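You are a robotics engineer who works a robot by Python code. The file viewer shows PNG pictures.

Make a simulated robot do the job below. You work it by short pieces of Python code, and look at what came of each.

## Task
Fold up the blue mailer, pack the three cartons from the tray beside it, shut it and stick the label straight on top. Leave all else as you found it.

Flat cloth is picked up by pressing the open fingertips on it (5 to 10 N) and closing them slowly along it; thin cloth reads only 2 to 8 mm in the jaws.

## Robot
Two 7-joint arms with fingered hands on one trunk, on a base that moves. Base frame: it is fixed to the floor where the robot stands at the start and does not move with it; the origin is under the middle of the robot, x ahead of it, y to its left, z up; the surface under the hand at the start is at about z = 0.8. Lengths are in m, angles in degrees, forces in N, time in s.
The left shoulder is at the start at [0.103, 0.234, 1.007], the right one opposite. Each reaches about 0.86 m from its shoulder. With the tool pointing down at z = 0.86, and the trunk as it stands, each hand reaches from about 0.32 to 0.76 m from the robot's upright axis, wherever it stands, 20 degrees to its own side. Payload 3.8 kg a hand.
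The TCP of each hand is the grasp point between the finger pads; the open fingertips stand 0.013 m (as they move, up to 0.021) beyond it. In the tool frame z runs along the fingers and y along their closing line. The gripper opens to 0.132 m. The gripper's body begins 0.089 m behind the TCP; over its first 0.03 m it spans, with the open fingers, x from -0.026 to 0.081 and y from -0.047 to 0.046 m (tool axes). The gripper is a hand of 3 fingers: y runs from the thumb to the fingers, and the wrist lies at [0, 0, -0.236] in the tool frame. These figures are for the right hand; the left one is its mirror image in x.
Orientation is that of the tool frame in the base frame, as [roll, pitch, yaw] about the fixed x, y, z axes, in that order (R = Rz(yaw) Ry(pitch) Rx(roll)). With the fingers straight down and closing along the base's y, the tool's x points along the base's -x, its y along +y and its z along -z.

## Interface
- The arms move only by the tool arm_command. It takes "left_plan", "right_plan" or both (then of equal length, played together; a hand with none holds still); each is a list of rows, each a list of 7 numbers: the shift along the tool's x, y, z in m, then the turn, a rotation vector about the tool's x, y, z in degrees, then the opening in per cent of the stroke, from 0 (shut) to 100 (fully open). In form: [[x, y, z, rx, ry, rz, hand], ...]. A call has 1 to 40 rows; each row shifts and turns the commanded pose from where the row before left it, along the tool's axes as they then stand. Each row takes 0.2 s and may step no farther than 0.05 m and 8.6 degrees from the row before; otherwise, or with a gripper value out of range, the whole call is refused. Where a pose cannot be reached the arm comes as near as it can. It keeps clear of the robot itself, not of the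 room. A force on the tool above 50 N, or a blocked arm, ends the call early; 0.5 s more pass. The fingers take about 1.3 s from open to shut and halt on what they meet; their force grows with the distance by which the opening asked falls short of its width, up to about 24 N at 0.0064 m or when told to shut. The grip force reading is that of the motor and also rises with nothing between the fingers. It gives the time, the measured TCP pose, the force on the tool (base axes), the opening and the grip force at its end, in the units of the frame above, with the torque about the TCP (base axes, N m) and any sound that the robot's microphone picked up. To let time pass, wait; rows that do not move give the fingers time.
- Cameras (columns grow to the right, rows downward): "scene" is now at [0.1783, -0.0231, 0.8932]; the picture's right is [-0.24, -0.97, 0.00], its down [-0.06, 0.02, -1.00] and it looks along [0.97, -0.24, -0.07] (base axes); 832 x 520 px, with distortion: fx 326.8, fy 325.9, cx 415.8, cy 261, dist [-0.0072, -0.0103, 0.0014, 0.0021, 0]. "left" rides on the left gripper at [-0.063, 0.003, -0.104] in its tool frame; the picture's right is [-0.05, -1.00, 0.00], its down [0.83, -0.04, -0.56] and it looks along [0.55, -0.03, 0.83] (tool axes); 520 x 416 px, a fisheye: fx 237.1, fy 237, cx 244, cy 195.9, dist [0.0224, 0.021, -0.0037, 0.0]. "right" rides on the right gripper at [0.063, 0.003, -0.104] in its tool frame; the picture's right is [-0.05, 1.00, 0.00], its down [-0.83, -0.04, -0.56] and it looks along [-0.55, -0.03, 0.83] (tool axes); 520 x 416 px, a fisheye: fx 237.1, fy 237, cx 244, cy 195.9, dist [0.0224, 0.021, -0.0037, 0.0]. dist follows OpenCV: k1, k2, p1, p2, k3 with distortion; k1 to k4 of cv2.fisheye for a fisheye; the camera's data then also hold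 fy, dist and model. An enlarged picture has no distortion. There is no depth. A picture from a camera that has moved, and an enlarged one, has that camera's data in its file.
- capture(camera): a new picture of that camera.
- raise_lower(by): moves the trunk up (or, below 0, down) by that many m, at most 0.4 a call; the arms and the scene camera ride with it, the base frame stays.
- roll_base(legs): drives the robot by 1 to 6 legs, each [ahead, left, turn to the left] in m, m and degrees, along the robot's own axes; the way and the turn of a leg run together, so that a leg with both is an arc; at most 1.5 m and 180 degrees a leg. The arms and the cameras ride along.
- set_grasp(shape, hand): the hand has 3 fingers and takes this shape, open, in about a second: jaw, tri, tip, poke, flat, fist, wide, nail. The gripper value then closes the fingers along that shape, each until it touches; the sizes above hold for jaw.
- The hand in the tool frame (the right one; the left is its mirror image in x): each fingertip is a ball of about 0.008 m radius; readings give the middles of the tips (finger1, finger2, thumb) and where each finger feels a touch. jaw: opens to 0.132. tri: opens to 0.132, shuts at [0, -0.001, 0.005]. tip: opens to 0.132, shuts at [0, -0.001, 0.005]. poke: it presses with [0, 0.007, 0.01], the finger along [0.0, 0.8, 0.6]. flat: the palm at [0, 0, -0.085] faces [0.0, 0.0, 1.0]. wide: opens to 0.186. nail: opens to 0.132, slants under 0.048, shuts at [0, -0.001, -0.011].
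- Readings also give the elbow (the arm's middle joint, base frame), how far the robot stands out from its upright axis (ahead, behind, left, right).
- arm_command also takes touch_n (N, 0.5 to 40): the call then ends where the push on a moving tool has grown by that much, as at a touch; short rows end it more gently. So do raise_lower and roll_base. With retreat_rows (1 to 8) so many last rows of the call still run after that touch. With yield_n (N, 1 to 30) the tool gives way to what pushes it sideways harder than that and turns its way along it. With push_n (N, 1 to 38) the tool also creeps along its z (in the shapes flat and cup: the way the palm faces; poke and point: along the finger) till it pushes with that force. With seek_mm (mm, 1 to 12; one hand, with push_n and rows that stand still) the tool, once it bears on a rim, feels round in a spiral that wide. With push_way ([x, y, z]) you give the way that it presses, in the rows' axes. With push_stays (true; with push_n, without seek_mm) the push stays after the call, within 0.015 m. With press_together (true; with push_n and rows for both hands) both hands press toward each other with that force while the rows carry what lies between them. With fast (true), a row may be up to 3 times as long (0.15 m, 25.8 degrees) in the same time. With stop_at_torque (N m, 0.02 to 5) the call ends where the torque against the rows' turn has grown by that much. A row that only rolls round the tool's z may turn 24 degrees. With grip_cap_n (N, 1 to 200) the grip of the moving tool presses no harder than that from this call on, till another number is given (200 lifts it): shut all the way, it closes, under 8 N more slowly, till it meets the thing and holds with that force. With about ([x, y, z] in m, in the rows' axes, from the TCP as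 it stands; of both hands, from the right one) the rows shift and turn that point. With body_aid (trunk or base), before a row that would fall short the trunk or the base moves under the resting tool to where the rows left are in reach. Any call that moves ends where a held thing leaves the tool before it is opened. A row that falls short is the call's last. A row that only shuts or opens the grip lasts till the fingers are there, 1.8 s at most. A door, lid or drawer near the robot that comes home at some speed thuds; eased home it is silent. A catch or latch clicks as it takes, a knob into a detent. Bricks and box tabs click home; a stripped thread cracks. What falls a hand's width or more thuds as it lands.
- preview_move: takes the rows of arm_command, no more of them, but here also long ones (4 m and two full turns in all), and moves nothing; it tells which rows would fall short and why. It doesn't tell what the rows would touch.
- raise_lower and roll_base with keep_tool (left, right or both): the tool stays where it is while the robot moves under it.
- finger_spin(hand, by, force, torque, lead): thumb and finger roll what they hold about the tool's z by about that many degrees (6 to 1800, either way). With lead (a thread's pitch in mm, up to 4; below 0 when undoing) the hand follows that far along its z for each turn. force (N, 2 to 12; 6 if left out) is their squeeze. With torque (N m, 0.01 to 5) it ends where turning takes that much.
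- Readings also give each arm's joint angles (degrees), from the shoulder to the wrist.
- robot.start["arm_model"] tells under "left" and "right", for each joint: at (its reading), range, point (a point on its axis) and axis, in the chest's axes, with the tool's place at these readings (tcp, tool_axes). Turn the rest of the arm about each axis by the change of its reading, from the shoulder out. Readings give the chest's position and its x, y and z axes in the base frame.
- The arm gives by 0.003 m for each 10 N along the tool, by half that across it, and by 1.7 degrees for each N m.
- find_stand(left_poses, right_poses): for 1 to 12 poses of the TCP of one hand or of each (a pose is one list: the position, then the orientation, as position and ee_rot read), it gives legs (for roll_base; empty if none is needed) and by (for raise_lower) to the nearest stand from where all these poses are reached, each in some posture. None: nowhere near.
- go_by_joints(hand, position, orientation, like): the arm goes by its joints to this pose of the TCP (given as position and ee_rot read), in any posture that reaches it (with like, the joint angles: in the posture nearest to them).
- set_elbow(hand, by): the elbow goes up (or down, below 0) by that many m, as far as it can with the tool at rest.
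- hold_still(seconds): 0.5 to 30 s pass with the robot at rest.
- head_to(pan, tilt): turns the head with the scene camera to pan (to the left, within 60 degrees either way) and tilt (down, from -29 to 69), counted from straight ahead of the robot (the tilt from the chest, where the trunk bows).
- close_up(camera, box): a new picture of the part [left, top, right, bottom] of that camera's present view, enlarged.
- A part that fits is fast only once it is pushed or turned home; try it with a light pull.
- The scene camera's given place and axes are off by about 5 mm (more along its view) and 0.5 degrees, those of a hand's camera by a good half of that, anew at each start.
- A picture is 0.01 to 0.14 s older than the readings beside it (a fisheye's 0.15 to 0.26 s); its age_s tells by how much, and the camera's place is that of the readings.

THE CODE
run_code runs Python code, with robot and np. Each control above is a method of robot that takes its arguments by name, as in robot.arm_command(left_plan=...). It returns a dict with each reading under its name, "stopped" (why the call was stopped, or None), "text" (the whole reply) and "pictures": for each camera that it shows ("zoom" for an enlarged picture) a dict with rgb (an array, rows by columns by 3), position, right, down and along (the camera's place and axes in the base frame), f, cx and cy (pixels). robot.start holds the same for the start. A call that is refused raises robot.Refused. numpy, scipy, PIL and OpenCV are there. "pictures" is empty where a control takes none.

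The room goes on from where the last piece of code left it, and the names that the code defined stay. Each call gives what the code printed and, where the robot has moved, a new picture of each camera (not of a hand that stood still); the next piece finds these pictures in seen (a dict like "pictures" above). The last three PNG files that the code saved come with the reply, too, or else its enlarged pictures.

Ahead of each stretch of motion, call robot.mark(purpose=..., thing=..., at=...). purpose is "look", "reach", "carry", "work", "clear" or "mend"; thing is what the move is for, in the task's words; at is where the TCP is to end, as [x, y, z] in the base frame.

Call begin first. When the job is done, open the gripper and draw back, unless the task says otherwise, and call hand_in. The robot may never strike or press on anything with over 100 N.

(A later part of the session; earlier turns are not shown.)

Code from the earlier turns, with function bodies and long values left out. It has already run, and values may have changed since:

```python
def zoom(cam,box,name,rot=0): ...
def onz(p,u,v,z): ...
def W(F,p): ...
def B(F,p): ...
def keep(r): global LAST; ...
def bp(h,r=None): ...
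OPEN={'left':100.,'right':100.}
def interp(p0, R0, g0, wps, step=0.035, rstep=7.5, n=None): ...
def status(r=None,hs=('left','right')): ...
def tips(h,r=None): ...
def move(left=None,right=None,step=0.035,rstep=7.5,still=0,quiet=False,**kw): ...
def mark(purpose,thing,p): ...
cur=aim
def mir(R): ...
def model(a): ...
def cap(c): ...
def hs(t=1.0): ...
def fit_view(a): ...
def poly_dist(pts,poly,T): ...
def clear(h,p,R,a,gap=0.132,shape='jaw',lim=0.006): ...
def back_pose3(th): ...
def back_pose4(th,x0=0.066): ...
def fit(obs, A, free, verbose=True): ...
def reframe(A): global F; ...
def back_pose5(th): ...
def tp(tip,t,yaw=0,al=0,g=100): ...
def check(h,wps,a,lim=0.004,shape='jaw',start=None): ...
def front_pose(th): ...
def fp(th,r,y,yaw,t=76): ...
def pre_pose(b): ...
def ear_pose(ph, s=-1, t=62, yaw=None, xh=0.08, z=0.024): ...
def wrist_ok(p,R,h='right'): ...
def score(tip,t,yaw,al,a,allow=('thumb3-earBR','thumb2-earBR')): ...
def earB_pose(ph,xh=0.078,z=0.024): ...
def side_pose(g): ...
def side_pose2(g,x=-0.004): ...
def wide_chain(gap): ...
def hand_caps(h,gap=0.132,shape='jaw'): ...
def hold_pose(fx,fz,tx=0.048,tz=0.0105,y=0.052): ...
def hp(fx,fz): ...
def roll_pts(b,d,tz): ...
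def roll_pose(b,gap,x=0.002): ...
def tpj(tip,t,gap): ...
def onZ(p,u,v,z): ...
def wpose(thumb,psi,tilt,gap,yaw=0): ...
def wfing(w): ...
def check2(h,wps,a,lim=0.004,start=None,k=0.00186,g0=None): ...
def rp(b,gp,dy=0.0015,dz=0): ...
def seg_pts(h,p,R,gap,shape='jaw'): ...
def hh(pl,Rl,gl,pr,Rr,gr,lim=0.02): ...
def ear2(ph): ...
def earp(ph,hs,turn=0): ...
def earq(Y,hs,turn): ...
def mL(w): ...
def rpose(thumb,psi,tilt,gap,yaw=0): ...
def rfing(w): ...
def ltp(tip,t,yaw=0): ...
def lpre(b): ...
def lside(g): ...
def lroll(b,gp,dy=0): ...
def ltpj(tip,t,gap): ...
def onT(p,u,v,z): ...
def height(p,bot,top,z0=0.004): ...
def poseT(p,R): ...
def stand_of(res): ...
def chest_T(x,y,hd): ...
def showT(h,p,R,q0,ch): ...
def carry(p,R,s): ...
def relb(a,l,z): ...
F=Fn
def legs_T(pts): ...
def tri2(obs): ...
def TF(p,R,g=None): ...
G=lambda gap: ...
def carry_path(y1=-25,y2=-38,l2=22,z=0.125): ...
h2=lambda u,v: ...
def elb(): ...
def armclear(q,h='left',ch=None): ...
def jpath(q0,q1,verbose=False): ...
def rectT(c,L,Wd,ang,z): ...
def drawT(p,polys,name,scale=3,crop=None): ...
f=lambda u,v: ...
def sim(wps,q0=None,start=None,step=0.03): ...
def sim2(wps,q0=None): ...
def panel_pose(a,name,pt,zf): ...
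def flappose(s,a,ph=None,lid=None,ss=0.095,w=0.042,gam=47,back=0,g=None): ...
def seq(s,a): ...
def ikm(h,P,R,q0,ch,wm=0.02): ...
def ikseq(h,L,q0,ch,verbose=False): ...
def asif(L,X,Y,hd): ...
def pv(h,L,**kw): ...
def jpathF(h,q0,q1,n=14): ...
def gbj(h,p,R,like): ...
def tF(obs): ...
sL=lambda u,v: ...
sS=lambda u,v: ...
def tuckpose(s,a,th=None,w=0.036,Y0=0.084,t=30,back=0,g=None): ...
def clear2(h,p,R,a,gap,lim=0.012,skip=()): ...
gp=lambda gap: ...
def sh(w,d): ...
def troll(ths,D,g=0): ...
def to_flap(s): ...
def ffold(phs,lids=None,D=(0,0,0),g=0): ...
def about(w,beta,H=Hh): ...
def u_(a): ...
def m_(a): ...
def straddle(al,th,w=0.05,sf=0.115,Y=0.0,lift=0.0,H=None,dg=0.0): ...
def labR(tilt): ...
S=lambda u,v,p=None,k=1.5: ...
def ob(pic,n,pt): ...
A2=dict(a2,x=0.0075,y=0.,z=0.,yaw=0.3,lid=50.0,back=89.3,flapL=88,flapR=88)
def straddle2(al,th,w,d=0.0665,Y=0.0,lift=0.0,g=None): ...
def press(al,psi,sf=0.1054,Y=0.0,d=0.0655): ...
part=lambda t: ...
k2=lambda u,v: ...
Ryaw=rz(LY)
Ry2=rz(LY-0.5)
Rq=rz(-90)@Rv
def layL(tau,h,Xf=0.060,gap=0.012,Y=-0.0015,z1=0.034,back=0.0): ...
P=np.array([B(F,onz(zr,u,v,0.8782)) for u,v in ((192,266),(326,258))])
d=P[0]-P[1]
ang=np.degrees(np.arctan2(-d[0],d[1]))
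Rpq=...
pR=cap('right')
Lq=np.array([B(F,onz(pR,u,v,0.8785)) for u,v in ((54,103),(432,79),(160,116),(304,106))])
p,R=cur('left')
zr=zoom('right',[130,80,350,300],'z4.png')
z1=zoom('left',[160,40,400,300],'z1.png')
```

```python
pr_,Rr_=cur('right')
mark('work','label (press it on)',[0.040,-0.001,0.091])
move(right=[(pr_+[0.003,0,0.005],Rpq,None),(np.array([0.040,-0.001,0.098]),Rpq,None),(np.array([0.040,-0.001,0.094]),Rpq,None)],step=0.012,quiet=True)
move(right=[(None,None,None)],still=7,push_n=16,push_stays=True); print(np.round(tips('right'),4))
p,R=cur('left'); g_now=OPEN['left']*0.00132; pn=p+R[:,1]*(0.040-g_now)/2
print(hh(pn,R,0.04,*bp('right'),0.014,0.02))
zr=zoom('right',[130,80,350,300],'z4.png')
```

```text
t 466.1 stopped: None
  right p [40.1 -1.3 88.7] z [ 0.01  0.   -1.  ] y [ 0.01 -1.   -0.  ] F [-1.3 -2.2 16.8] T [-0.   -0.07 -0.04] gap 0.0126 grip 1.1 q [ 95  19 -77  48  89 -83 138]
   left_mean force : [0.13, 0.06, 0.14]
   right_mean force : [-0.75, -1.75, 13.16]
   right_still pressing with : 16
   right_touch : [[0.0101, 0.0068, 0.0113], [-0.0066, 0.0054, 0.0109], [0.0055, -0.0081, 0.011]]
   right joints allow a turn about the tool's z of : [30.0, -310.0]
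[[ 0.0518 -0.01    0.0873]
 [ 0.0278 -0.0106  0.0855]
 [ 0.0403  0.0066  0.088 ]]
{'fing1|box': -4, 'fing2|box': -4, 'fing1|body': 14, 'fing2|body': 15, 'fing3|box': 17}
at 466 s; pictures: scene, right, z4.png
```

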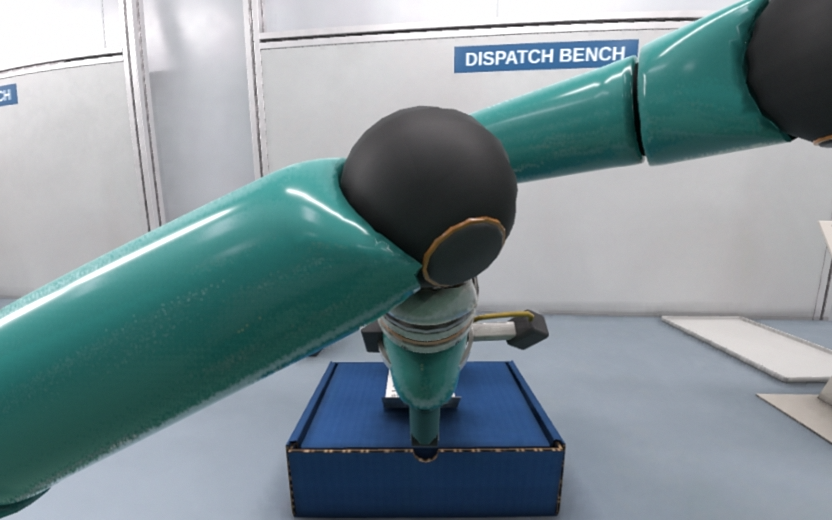

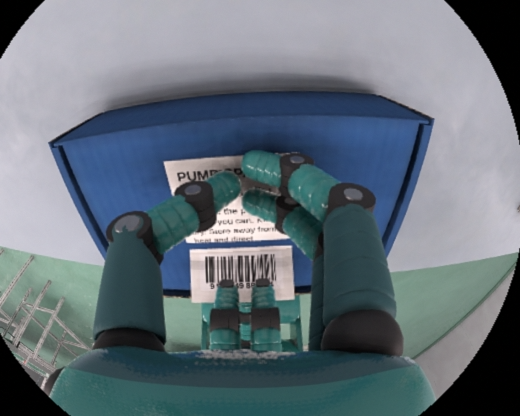

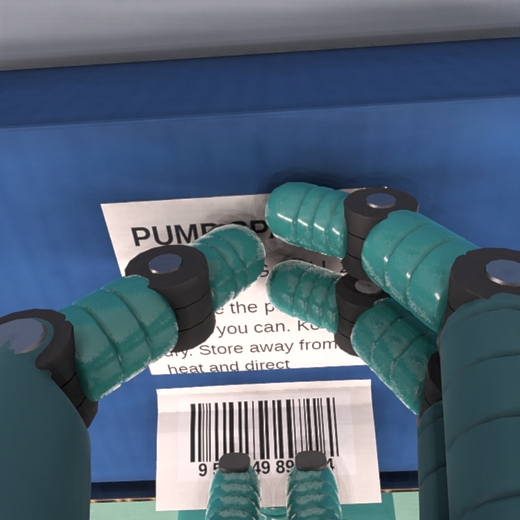

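```python
from PIL import Image
ims={c:cap(c) for c in ('scene','left','right')}
for c in ims:
    Image.fromarray(ims[c]['rgb']).resize((ims[c]['rgb'].shape[1]*2,ims[c]['rgb'].shape[0]*2),Image.LANCZOS).save(f'/tmp/{c}_a.png')
print(np.round(tips('left')*1000,1)); print(np.round(tips('right')*1000,1))
for c in ims:
    print(c, np.round(B(F,np.array(ims[c]['position'])),3))
```

```text
[[-27.1 -14.2 109.5]
 [-27.5   9.8 109.4]
 [-50.1  -2.   91.6]]
[[ 51.8 -10.   87.3]
 [ 27.8 -10.6  85.5]
 [ 40.3   6.6  88. ]]
scene [-0.333  0.002  0.285]
left [-0.104 -0.065  0.186]
right [ 0.103 -0.004  0.194]
at 466 s; pictures: scene_a.png, left_a.png, right_a.png
```

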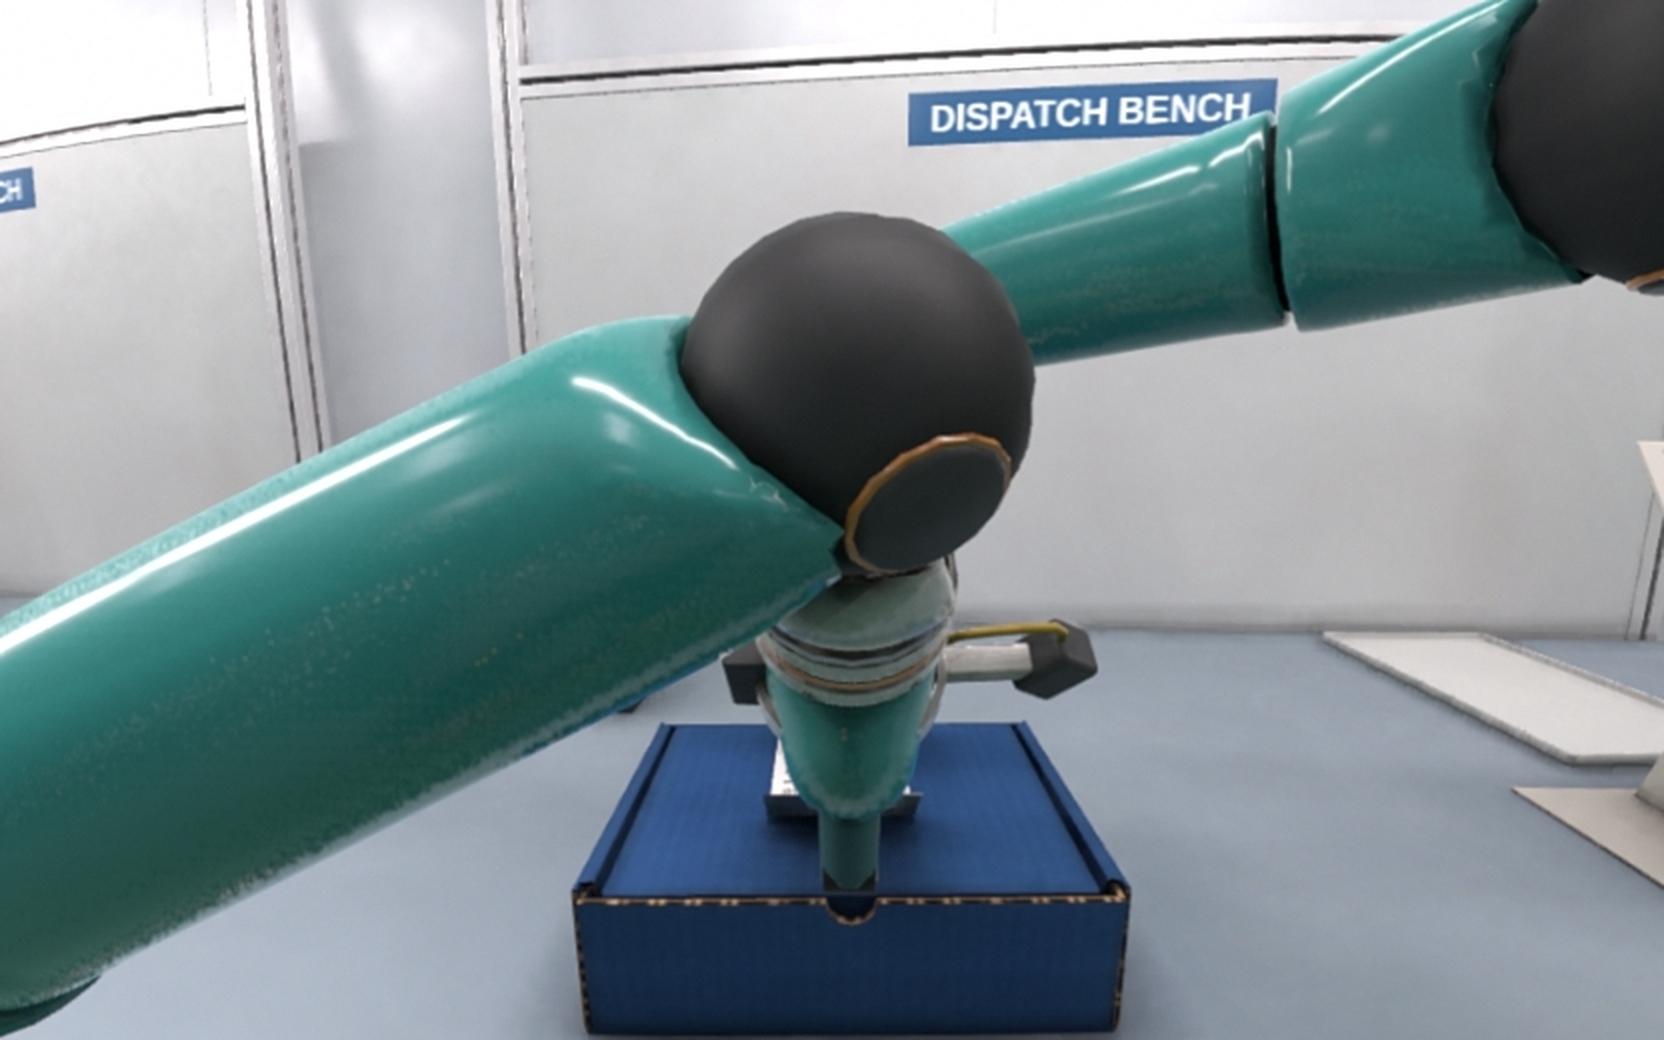

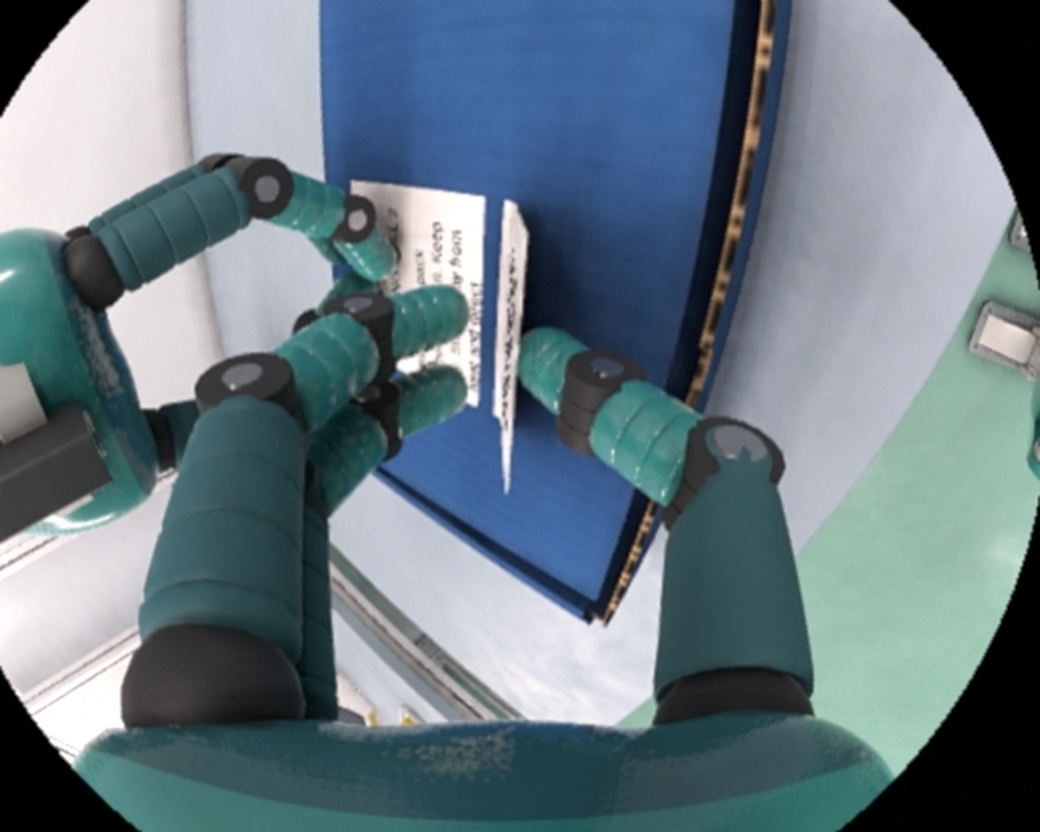

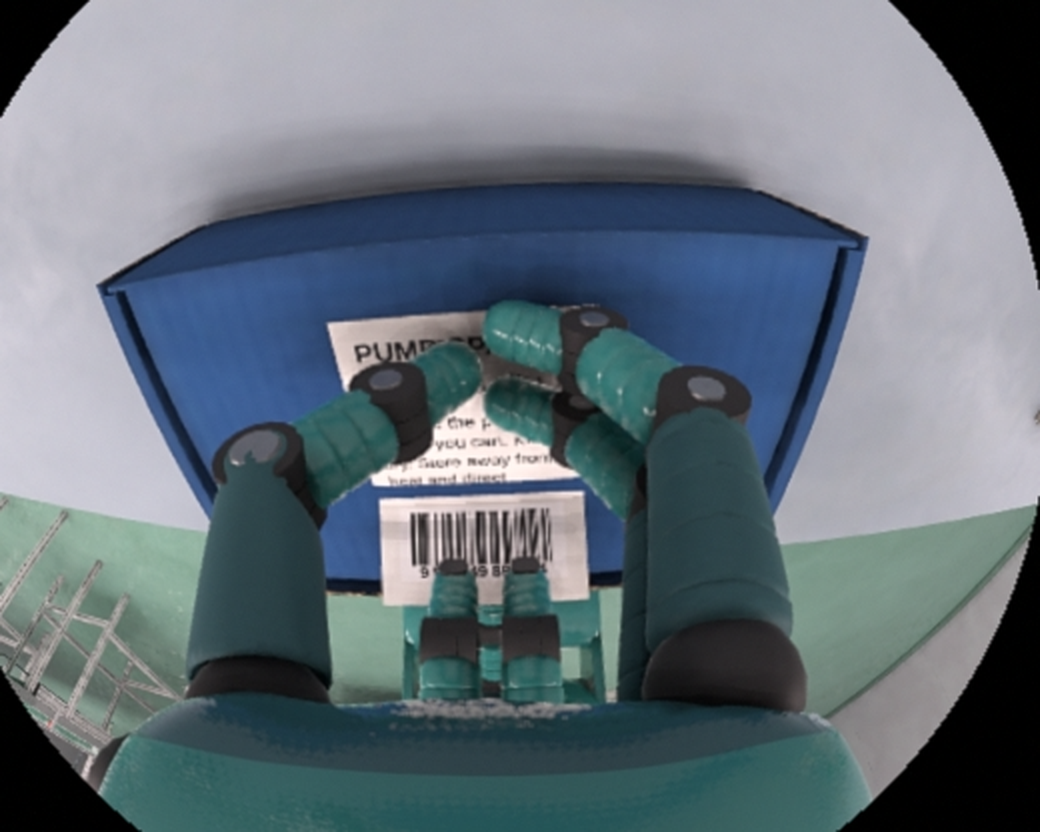

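```python
pl,Rl=cur('left')[:2] if isinstance(cur('left'),tuple) else (None,None)
print(cur('left'))
print(A2)
Mo=model(A2)
for k in Mo:
    if k[0]!='T': 
        try:
            a=np.array(Mo[k]); print(k,a.shape)
        except Exception as e: print(k,e)
RL=Ry2@labR(50)
for p in ([-0.039,-0.001,0.104],[-0.043,-0.001,0.101],[-0.052,-0.001,0.101],[-0.062,-0.001,0.102],[-0.075,-0.001,0.11]):
    print(p,clear2('left',np.array(p),RL,A2,0.012,lim=0.012))
for n,P,r in seg_pts('left',np.array([-0.039,-0.001,0.104]),RL,0.012):
    print(n,np.round(P[0]*1000),np.round(P[-1]*1000),r)
z=zoom('scene',[330,350,520,490],'/tmp/z1.png')
z=zoom('left',[170,60,400,270],'/tmp/z2.png')
```

```text
(array([-0.03919877, -0.00155972,  0.10404135]), array([[ 1.45161326e-03,  7.65047871e-01,  6.43971775e-01],
       [ 9.99997451e-01, -2.22435655e-03,  3.88417150e-04],
       [ 1.72958055e-03,  6.43969570e-01, -7.65049150e-01]]))
{'back': 90, 'x': 0.008, 'yaw': 0.3, 'y': 0.0, 'earBL': 90, 'earBR': 88, 'ex': -0.1559863860903754, 'flapR': 88, 'front': 85.4854, 'innerR': 180, 'earFR': 88, 'sideR': 90, 'earFL': 90, 'stripR': 90, 'innerL': 180, 'stripL': 78, 'sideL': 90, 'flapL': 88, 'lid': 90, 'tuck': 88, 'z': 0.0}
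floor (4, 3)
front (7, 3)
back (4, 3)
lid (4, 3)
tuck (8, 3)
earFL (6, 3)
earBL (6, 3)
flapL (7, 3)
sideL (4, 3)
stripL (4, 3)
innerL (12, 3)
earFR (6, 3)
earBR (6, 3)
flapR (7, 3)
sideR (4, 3)
stripR (4, 3)
innerR (12, 3)
[-0.039, -0.001, 0.104] {'thumb3-lid': 5}
[-0.043, -0.001, 0.101] {'thumb3-lid': 2, 'thumb3-tuck': 8}
[-0.052, -0.001, 0.101] {'thumb3-lid': 2, 'thumb3-tuck': 4}
[-0.062, -0.001, 0.102] {'thumb3-front': 9, 'thumb3-lid': 4, 'thumb3-tuck': 5}
[-0.075, -0.001, 0.11] {}
fing1 [-73. -13. 191.] [-28. -13. 155.] 0.009
fing2 [-28. -13. 155.] [-32. -13. 130.] 0.0085
fing3 [-32. -13. 130.] [-25. -13. 110.] 0.008
fing1 [-73.  11. 191.] [-28.  11. 155.] 0.009
fing2 [-28.  11. 155.] [-32.  11. 130.] 0.0085
fing3 [-32.  11. 130.] [-25.  11. 110.] 0.008
thumb1 [-119.   -1.  152.] [-91.  -1. 102.] 0.009
thumb2 [-91.  -1. 102.] [-65.  -1. 102.] 0.0085
thumb3 [-65.  -1. 102.] [-47.  -1.  91.] 0.008
palm [-126.   -1.  177.] [-96.  -1. 203.] 0.028
wrist [-135.   -1.  219.] [-191.   -1.  285.] 0.04
cam [-111.  -31.  190.] [-105.  -68.  187.] 0.016
box [-100.   39.  177.] [-126.   39.  207.] 0.014
cam2 [-115.  -68.  182.] [-99. -68. 194.] 0.02
body [-119.   -1.  200.] [-126.   -1.  207.] 0.042
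at 466 s; pictures: z1.png, z2.png
```

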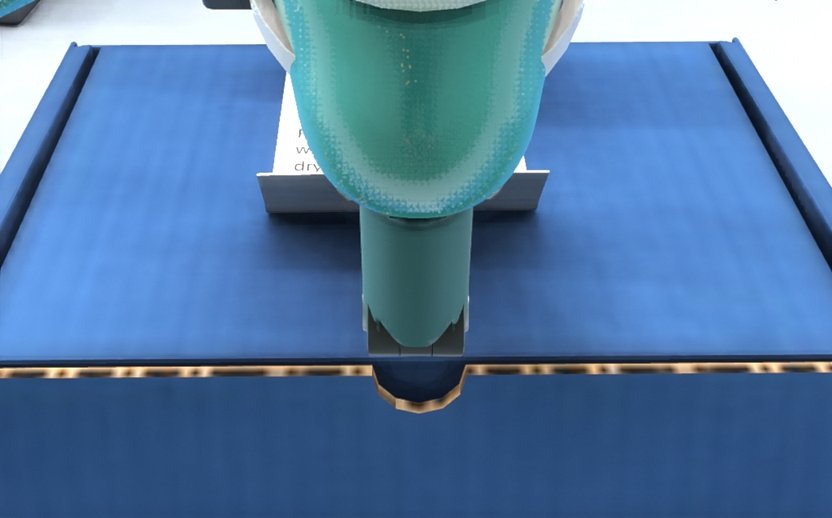

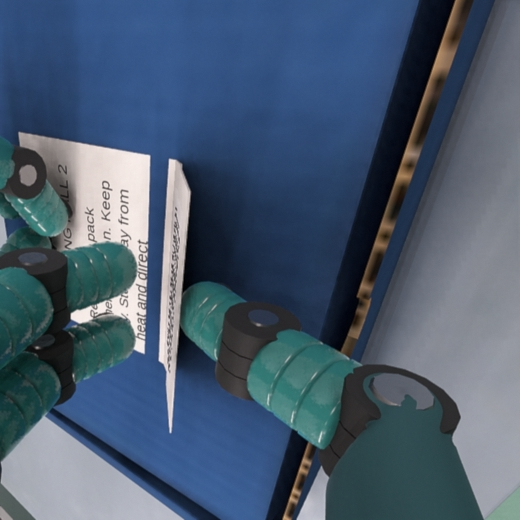

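```python
RL=Ry2@labR(50)
mark('clear','label',[-0.066,-0.001,0.1025])
r=move(left=[([-0.044,-0.001,0.1015],RL,None),([-0.066,-0.001,0.1025],RL,None)],step=0.004,touch_n=13,quiet=True)
status(r)
z=zoom('left',[150,40,400,290],'/tmp/z2.png')
z=zoom('right',[140,130,360,330],'/tmp/z3.png')
```

```text
t 468.8 stopped: None
  left p [-65.9  -1.3 101.3] z [ 0.64 -0.   -0.77] y [ 0.77 -0.    0.64] F [-0.3  0.2 -0.1] T [ 0.02 -0.02  0.01] gap 0.0117 grip 0.0 q [  56   17  -51  114   10 -107   68]
  right p [40.1 -0.8 89. ] z [ 0.01  0.   -1.  ] y [ 0.01 -1.   -0.  ] F [-0.7 -2.1 16.6] T [-0.03 -0.05 -0.03] gap 0.0135 grip 0.6 q [ 95  19 -77  48  89 -83 139]
   right_still pressing with : 16
   right_touch : [[0.0104, 0.0078, 0.0119], [-0.007, 0.0084, 0.0118], [0.0051, -0.01, 0.0125]]
   left joints allow a turn about the tool's z of : [340.0, -110.0]
at 469 s; pictures: scene, left, z2.png, z3.png
```

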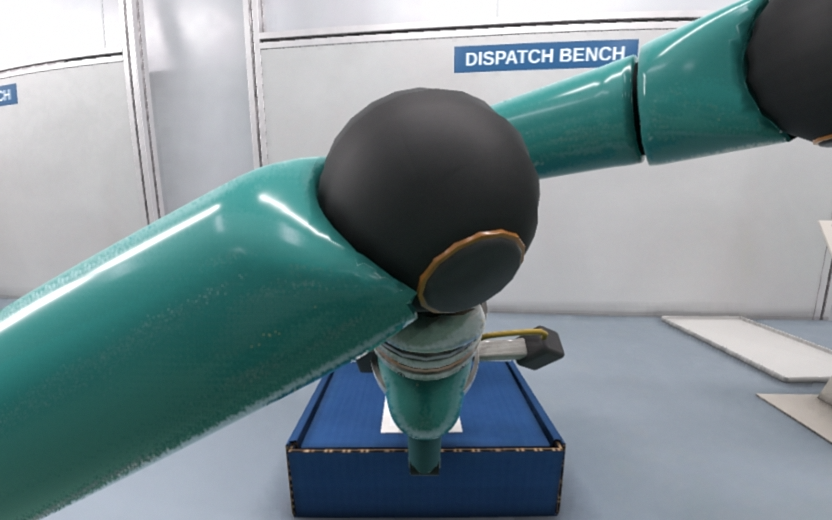

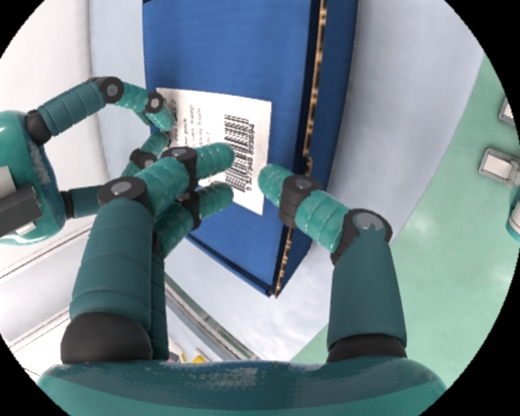

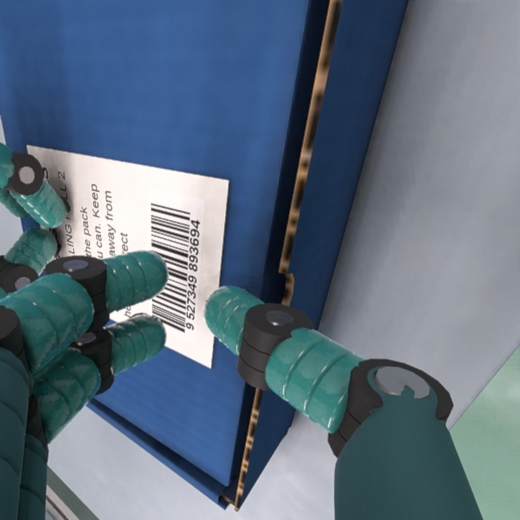

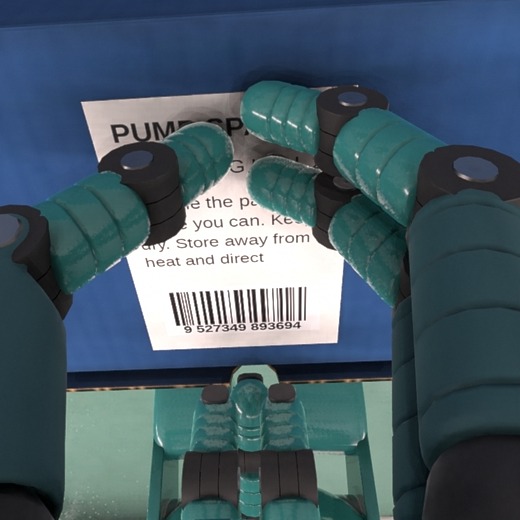

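```python
zr=zoom('right',[40,80,460,330],'/tmp/z3.png')
print({k:(v if k!='rgb' else v.shape) for k,v in zr.items()})
```

```text
{'position': array([ 0.5997, -0.1241,  0.9941]), 'right': array([ 0.2613, -0.9653, -0.0021]), 'down': array([-0.8071, -0.2197,  0.548 ]), 'along': array([-0.5294, -0.1414, -0.8365]), 'f': 193.5, 'cx': 247.0, 'cy': 245.6, 'age_s': 0.184, 'rgb': (520, 520, 3)}
at 469 s; pictures: z3.png
```

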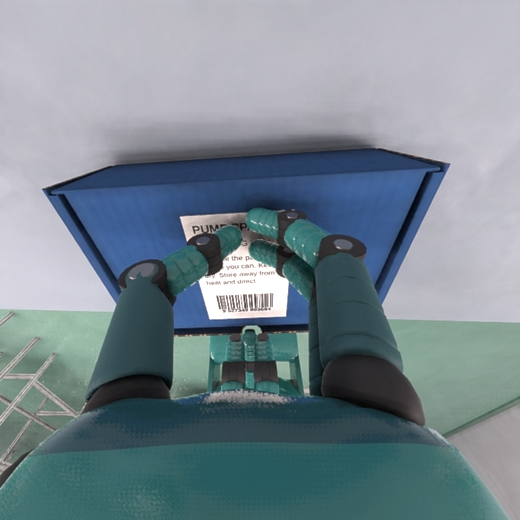

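```python
z3=zoom('right',[140,130,360,330],'/tmp/z3.png')
zl=W(F,[0,0,0.0765])[2]
for n,(u,v) in {'far L':(81,102),'far R':(357,85),'near L':(153,350),'near R':(338,343)}.items():
    print(n,np.round(B(F,onz(z3,u,v,zl))*1000,1))
Lw=[([-0.070,0.01,0.125],RL,None),([-0.065,0.10,0.165],RL,40),([-0.05,0.22,0.20],RL,100)]
print(pv('left',[(np.array(p),R,g) for p,R,g in Lw]))
Rw=[([0.040,-0.001,0.104],Rpq,None),([0.0,-0.001,0.106],Rpq,None),([-0.042,-0.001,0.102],Rpq,None),([-0.042,-0.001,0.088],Rpq,None)]
print(pv('right',[(np.array(p),R,g) for p,R,g in Rw]))
print(OPEN)
```

```text
far L [51.1 43.4 76.5]
far R [ 52.6 -31.7  76.5]
near L [-57.4  40.2  76.5]
near R [-56.2 -33.6  76.5]
every row is in reach
every row is in reach
{'left': 9.090909090909092, 'right': 10.606060606060606}
at 469 s; pictures: scene, z3.png
```

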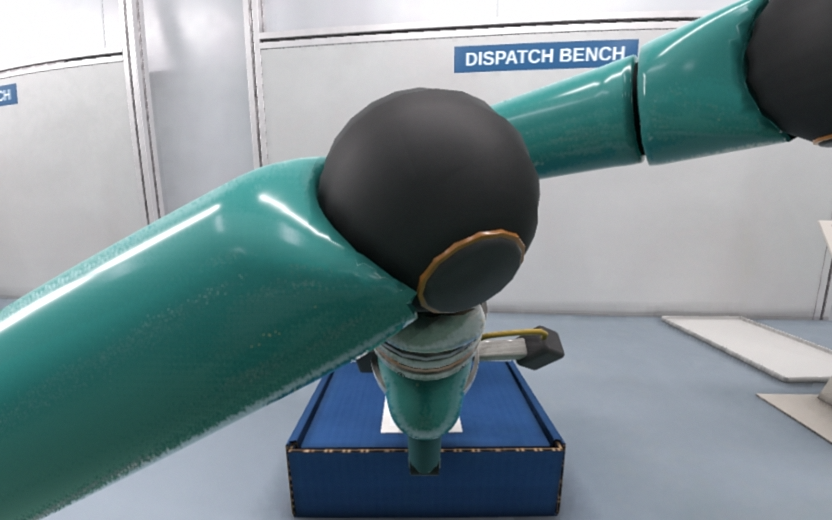

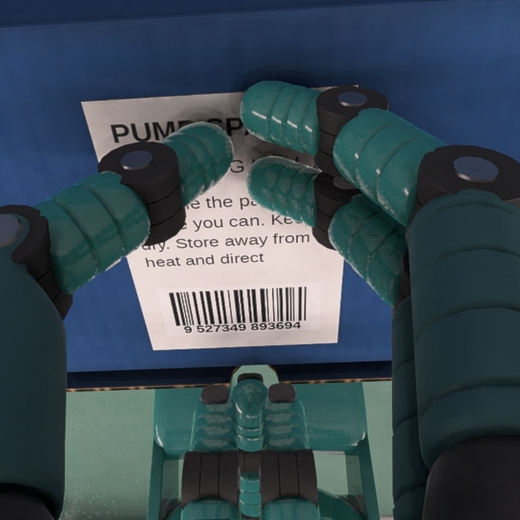

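```python
Lw=[([-0.070,0.01,0.125],RL,None),([-0.068,0.10,0.16],RL,25),([-0.05,0.22,0.20],RL,100)]
pr0,Rr0=cur('right')
Rw=[([0.040,0.0,0.103],Rpq,None),([0.034,0.001,0.105],Rpq,None),([-0.041,0.002,0.101],Rpq,None)]
a=interp(*cur('left'),OPEN['left'],Lw,0.035,7.5)
n=len(a)
# right waits above its place till the left hand has passed
Rw2=[([0.040,0.0,0.097],Rpq,None),([0.040,0.0,0.103],Rpq,None),([0.037,0.0,0.105],Rpq,None),([0.030,0.001,0.105],Rpq,None),([0.012,0.001,0.105],Rpq,None),([-0.012,0.002,0.104],Rpq,None),([-0.033,0.002,0.103],Rpq,None),([-0.041,0.002,0.100],Rpq,None)]
b=interp(*cur('right'),OPEN['right'],Rw2,0.035,7.5,n)
print(n,len(b))
ok=True
for (p,R,g),(q,S,h) in zip(a,b):
    d=hh(p,R,g*0.00132,q,S,h*0.00132,0.03); c=clear2('left',p,R,A2,g*0.00132,lim=0.015)
    print(np.round(p*1000),np.round(q*1000),d,c)
    if d and min(d.values())<12: ok=False
print(ok)
```

```text
8 8
[-70.  10. 125.] [40.  0. 97.] {} {}
[-69.  40. 137.] [ 40.   0. 103.] {} {}
[-69.  70. 148.] [ 37.   0. 105.] {} {}
[-68. 100. 160.] [ 30.   1. 105.] {} {}
[-64. 130. 170.] [ 12.   1. 105.] {} {}
[-59. 160. 180.] [-12.   2. 104.] {} {}
[-55. 190. 190.] [-33.   2. 103.] {} {}
[-50. 220. 200.] [-41.   2. 100.] {} {}
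True
at 469 s; pictures: none, as the robot has not moved
```

```python
mark('reach','label',[-0.041,0.002,0.100])
r=move(left=Lw,right=Rw2,quiet=True)
status(r)
if r['stopped'] is None:
    mark('work','label',[-0.041,0.002,0.089])
    r=move(right=[([-0.041,0.002,0.085],Rpq,None)],step=0.003,touch_n=4,quiet=True)
    status(r,('right',))
z=zoom('right',[60,60,440,330],'/tmp/z3.png')
```

```text
t 471.5 stopped: None
  left p [-49.4 221.6 198.4] z [ 0.64 -0.   -0.77] y [ 0.77 -0.    0.64] F [ 0.1 -0.   0.1] T [-0.01 -0.02  0.  ] gap 0.1315 grip 0.0 q [  47   51  -23  132   40 -102   56]
  right p [-40.3   1.2 100.8] z [ 0.  0. -1.] y [ 0.01 -1.   -0.  ] F [ 1.5 -0.9  0.3] T [ 0.01 -0.01  0.01] gap 0.0131 grip 0.0 q [ 93  29 -76  79  87 -85 158]
   left joints allow a turn about the tool's z of : [260.0, -140.0]
   right joints allow a turn about the tool's z of : [10.0, -330.0]
t 473.4 stopped: stopped in row 6 (right hand): the force on the tool changed by as much as was asked; the commanded pose now lies on the row's line, as far along as the tool got
  right p [-40.7   1.4  90.3] z [ 0.  0. -1.] y [ 0.01 -1.   -0.  ] F [-0.5 -0.3 -0.4] T [ 0.01 -0.03 -0.02] gap 0.0143 grip 0.1 q [ 92  29 -77  78  86 -84 158]
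   right joints allow a turn about the tool's z of : [10.0, -330.0]
   stopped in row 6 (right hand) : the force on the tool changed by as much as was asked; the commanded pose now lies on the row's line, as far along as the tool got
at 473 s; pictures: scene, right, left, z3.png
```

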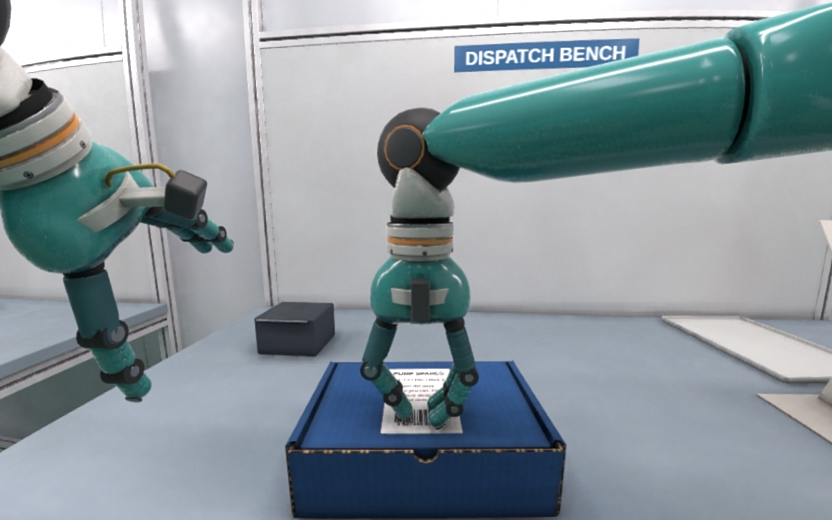

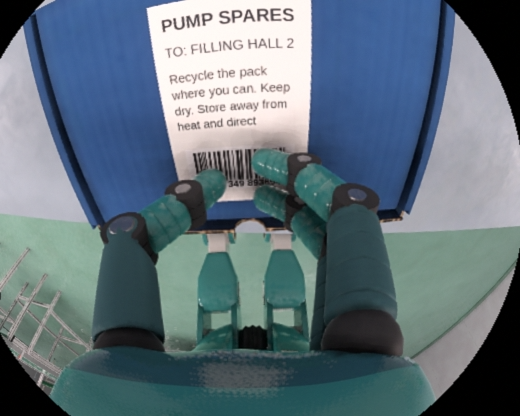

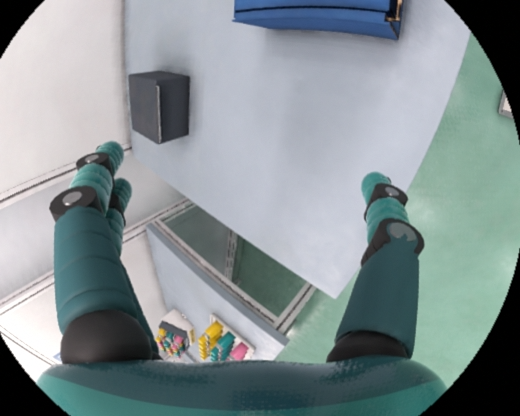

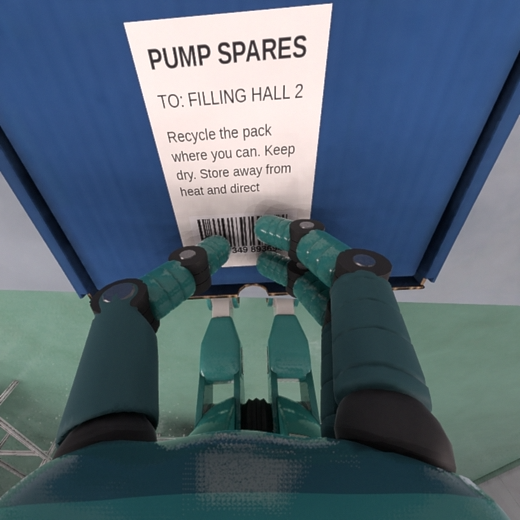

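```python
mark('work','label',[-0.041,0.002,0.087])
r=keep(robot.arm_command(right_plan=[[0,0,0,0,0,0,OPEN['right']]]*8,push_n=14))
status(r,('right',))
z=zoom('scene',[270,330,590,520],'/tmp/z1.png')
```

```text
t 475.1 stopped: None
  right p [-40.    3.   89.5] z [ 0.01  0.   -1.  ] y [ 0.01 -1.   -0.  ] F [-1.6 -1.5 13.9] T [ 0.01 -0.12  0.01] gap 0.0133 grip 0.1 q [ 92  29 -77  78  86 -84 158]
   left_mean force : [-0.1, -0.04, 0.1]
   right_mean force : [-0.86, -1.35, 13.23]
   right_touch : [[0.0143, 0.0143, 0.014], [-0.0067, 0.0138, 0.0154], [0.0053, -0.0175, 0.0142]]
   right joints allow a turn about the tool's z of : [10.0, -330.0]
at 475 s; pictures: scene, z1.png
```

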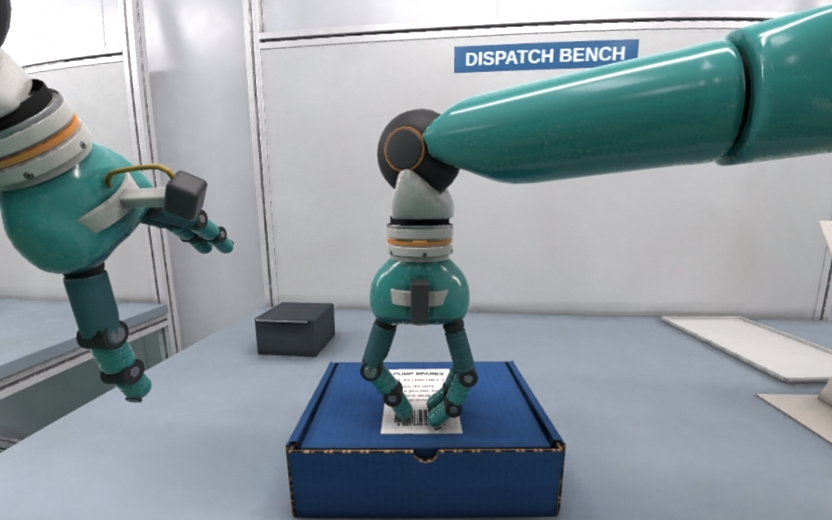

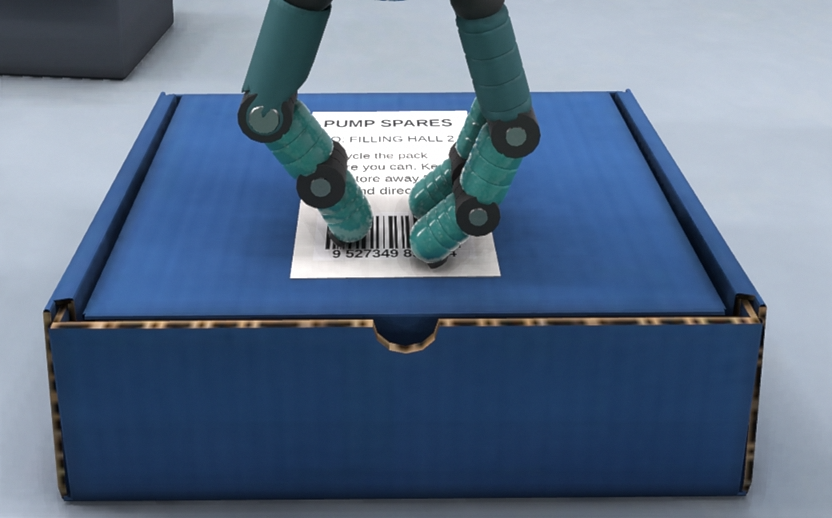

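```python
mark('work','label',[-0.003,0.002,0.089])
r=move(right=[([-0.040,0.002,0.099],Rpq,None),([-0.022,0.002,0.102],Rpq,None),([-0.004,0.002,0.099],Rpq,None),([-0.003,0.002,0.0925],Rpq,None)],quiet=True)
status(r,('right',))
r=keep(robot.arm_command(right_plan=[[0,0,0,0,0,0,OPEN['right']]]*8,push_n=14))
status(r,('right',))
z=zoom('scene',[270,330,590,520],'/tmp/z1.png')
Rw=[([-0.003,0.0,0.125],Rpq,None),([-0.01,-0.06,0.17],Rpq,50),([-0.04,-0.17,0.21],Rpq,100)]
print(pv('right',[(np.array(p),R,g) for p,R,g in Rw]))
```

```text
t 476.2 stopped: None
  right p [-3.   0.6 93.1] z [ 0.  0. -1.] y [ 0.01 -1.    0.  ] F [1.1 0.2 0. ] T [-0.01  0.    0.01] gap 0.0143 grip 0.1 q [ 93  25 -76  66  87 -85 150]
   right joints allow a turn about the tool's z of : [20.0, -320.0]
t 478.1 stopped: None
  right p [-2.8  2.3 89.5] z [ 0.01  0.   -1.  ] y [ 0.01 -1.   -0.  ] F [-0.6 -2.2 13.5] T [-0.03 -0.12  0.  ] gap 0.013 grip 0.1 q [ 92  25 -76  66  86 -84 150]
   left_mean force : [-0.02, -0.09, -0.06]
   right_mean force : [-0.43, -1.93, 13.16]
   right_touch : [[0.0159, 0.0138, 0.0142], None, [0.0055, -0.0182, 0.0151]]
   right joints allow a turn about the tool's z of : [20.0, -320.0]
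every row is in reach
at 478 s; pictures: scene, right, z1.png
```

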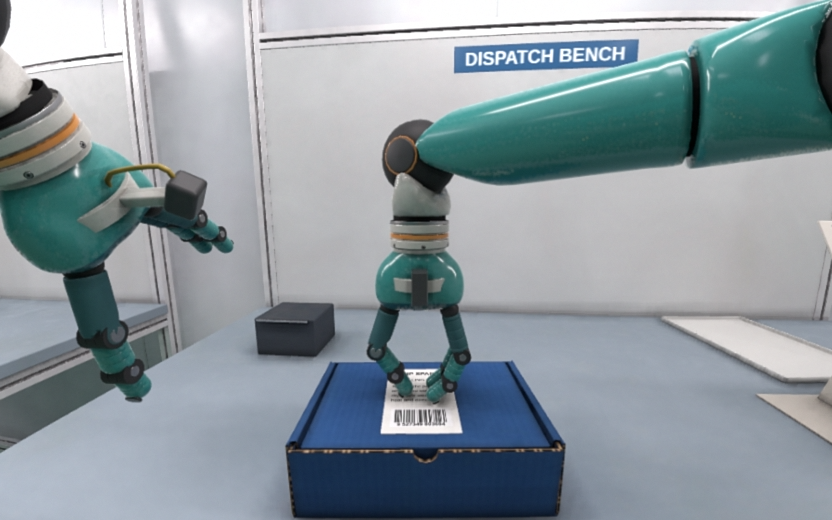

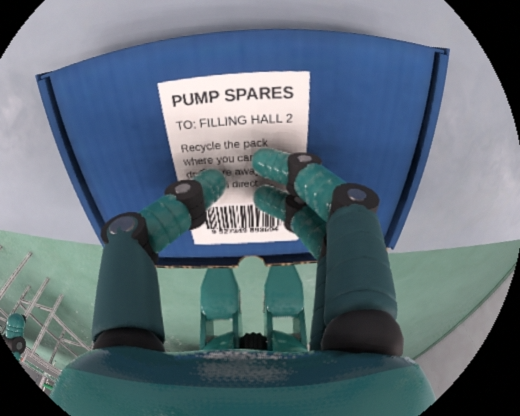

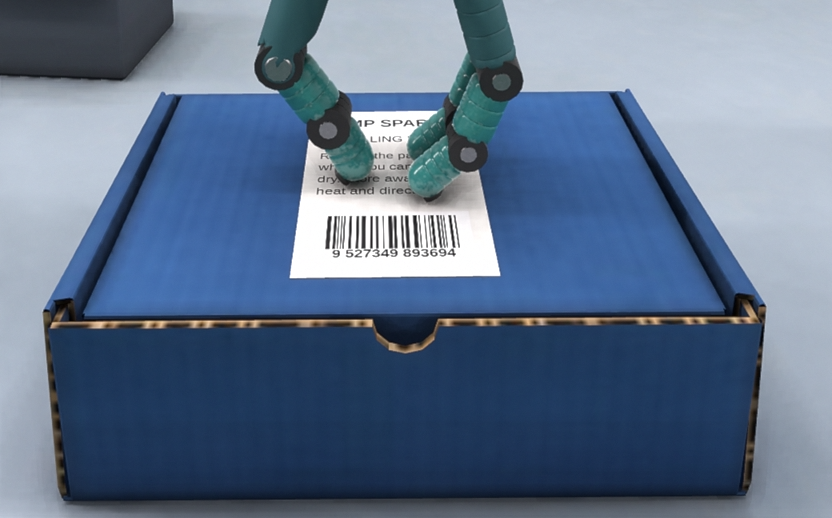

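```python
Rw=[([-0.003,0.0,0.12],Rpq,None),([-0.008,-0.04,0.17],Rpq,50),([-0.02,-0.13,0.215],Rpq,100)]
print(pv('right',[(np.array(p),R,g) for p,R,g in Rw]))
mark('clear','blue mailer',[-0.02,-0.13,0.215])
r=move(right=Rw,quiet=True,still=2)
status(r)
zs=zoom('scene',[270,330,590,520],'/tmp/z1.png')
zr=zoom('right',[20,40,330,330],'/tmp/z3.png')
```

```text
every row is in reach
t 480.4 stopped: None
  left p [-50.6 219.8 198.3] z [ 0.64 -0.   -0.77] y [ 0.77 -0.    0.64] F [-0.9  0.1 -0.6] T [0.   0.01 0.  ] gap 0.1316 grip 0.1 q [  47   51  -23  132   40 -102   56]
  right p [ -19.3 -132.3  213.9] z [ 0.01  0.   -1.  ] y [ 0.01 -1.   -0.  ] F [1.1 0.5 0.7] T [-0.06  0.01  0.  ] gap 0.1311 grip 0.1 q [ 95  50 -68  87  95 -95 147]
   left_mean force : [0.0, 0.09, -0.35]
   right_mean force : [-0.02, -0.75, -0.11]
   right joints allow a turn about the tool's z of : [20.0, -320.0]
at 480 s; pictures: scene, right, z1.png, z3.png
```

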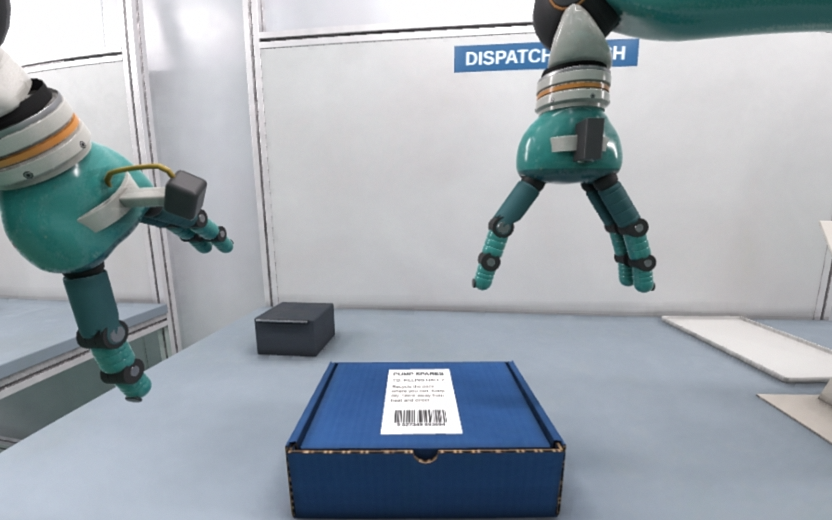

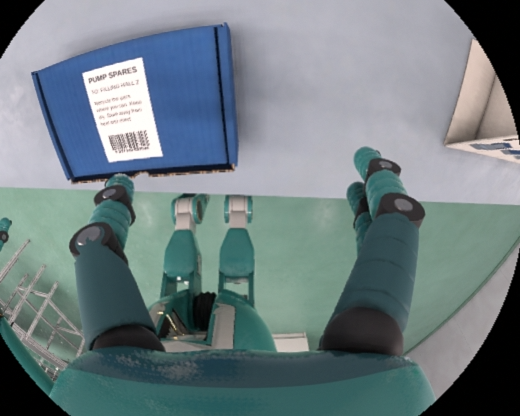

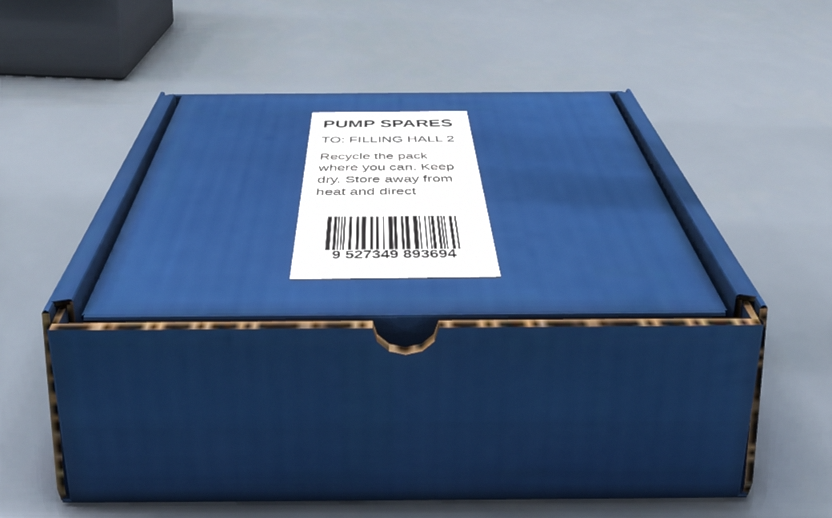

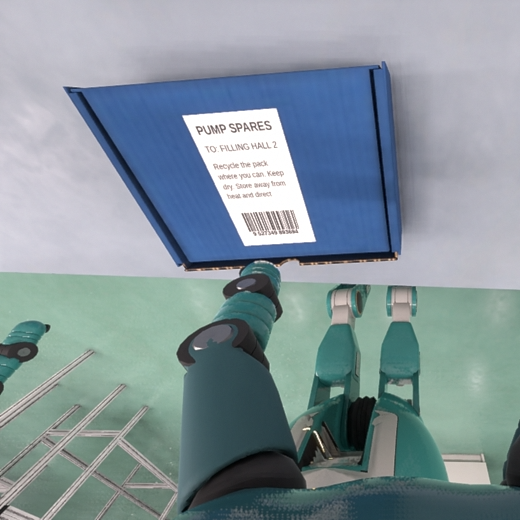

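```python
import cv2
def rect(p,Z,name,s=4000):
    xs=np.linspace(0.11,-0.11,int(0.22*s)); ys=np.linspace(0.14,-0.14,int(0.28*s))
    XX,YY=np.meshgrid(xs,ys,indexing='ij')
    o=W(F,[0,0,Z]); P=o+XX[...,None]*F['R'][:,0]+YY[...,None]*F['R'][:,1]-p['position']
    d=P@p['along']; u=p['cx']+p['f']*(P@p['right'])/d; v=p['cy']+p['f']*(P@p['down'])/d
    im=cv2.remap(p['rgb'],u.astype(np.float32),v.astype(np.float32),cv2.INTER_CUBIC)
    Image.fromarray(im).save(name); return im,xs,ys
zr=zoom('right',[20,10,250,200],'/tmp/z3.png')
for nm,p in (('s',zs),('r',zr)):
    im,xs,ys=rect(p,0.0765,f'/tmp/rect_{nm}.png')
    m=(im.min(2)>205).astype(np.uint8)
    m[:,:300]=0; m[:,-300:]=0; m[:170]=0; m[-160:]=0
    m=cv2.morphologyEx(m,cv2.MORPH_CLOSE,np.ones((15,15)))
    c=max(cv2.findContours(m,cv2.RETR_EXTERNAL,cv2.CHAIN_APPROX_NONE)[0],key=cv2.contourArea)
    (cu,cv_),(w,h),an=cv2.minAreaRect(c)
    print(nm,'label centre',round(0.11-cv_/4000,4),round(0.14-cu/4000,4),'size',round(w/4,1),round(h/4,1),'ang',round(an,1))
zz=zoom('scene',[600,200,832,480],'/tmp/z4.png')
```

```text
s label centre -0.0039 0.0016 size 118.8 76.6 ang 88.6
r label centre -0.0045 0.0046 size 113.3 76.0 ang 88.2
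at 480 s; pictures: rect_s.png, rect_r.png, z4.png
```

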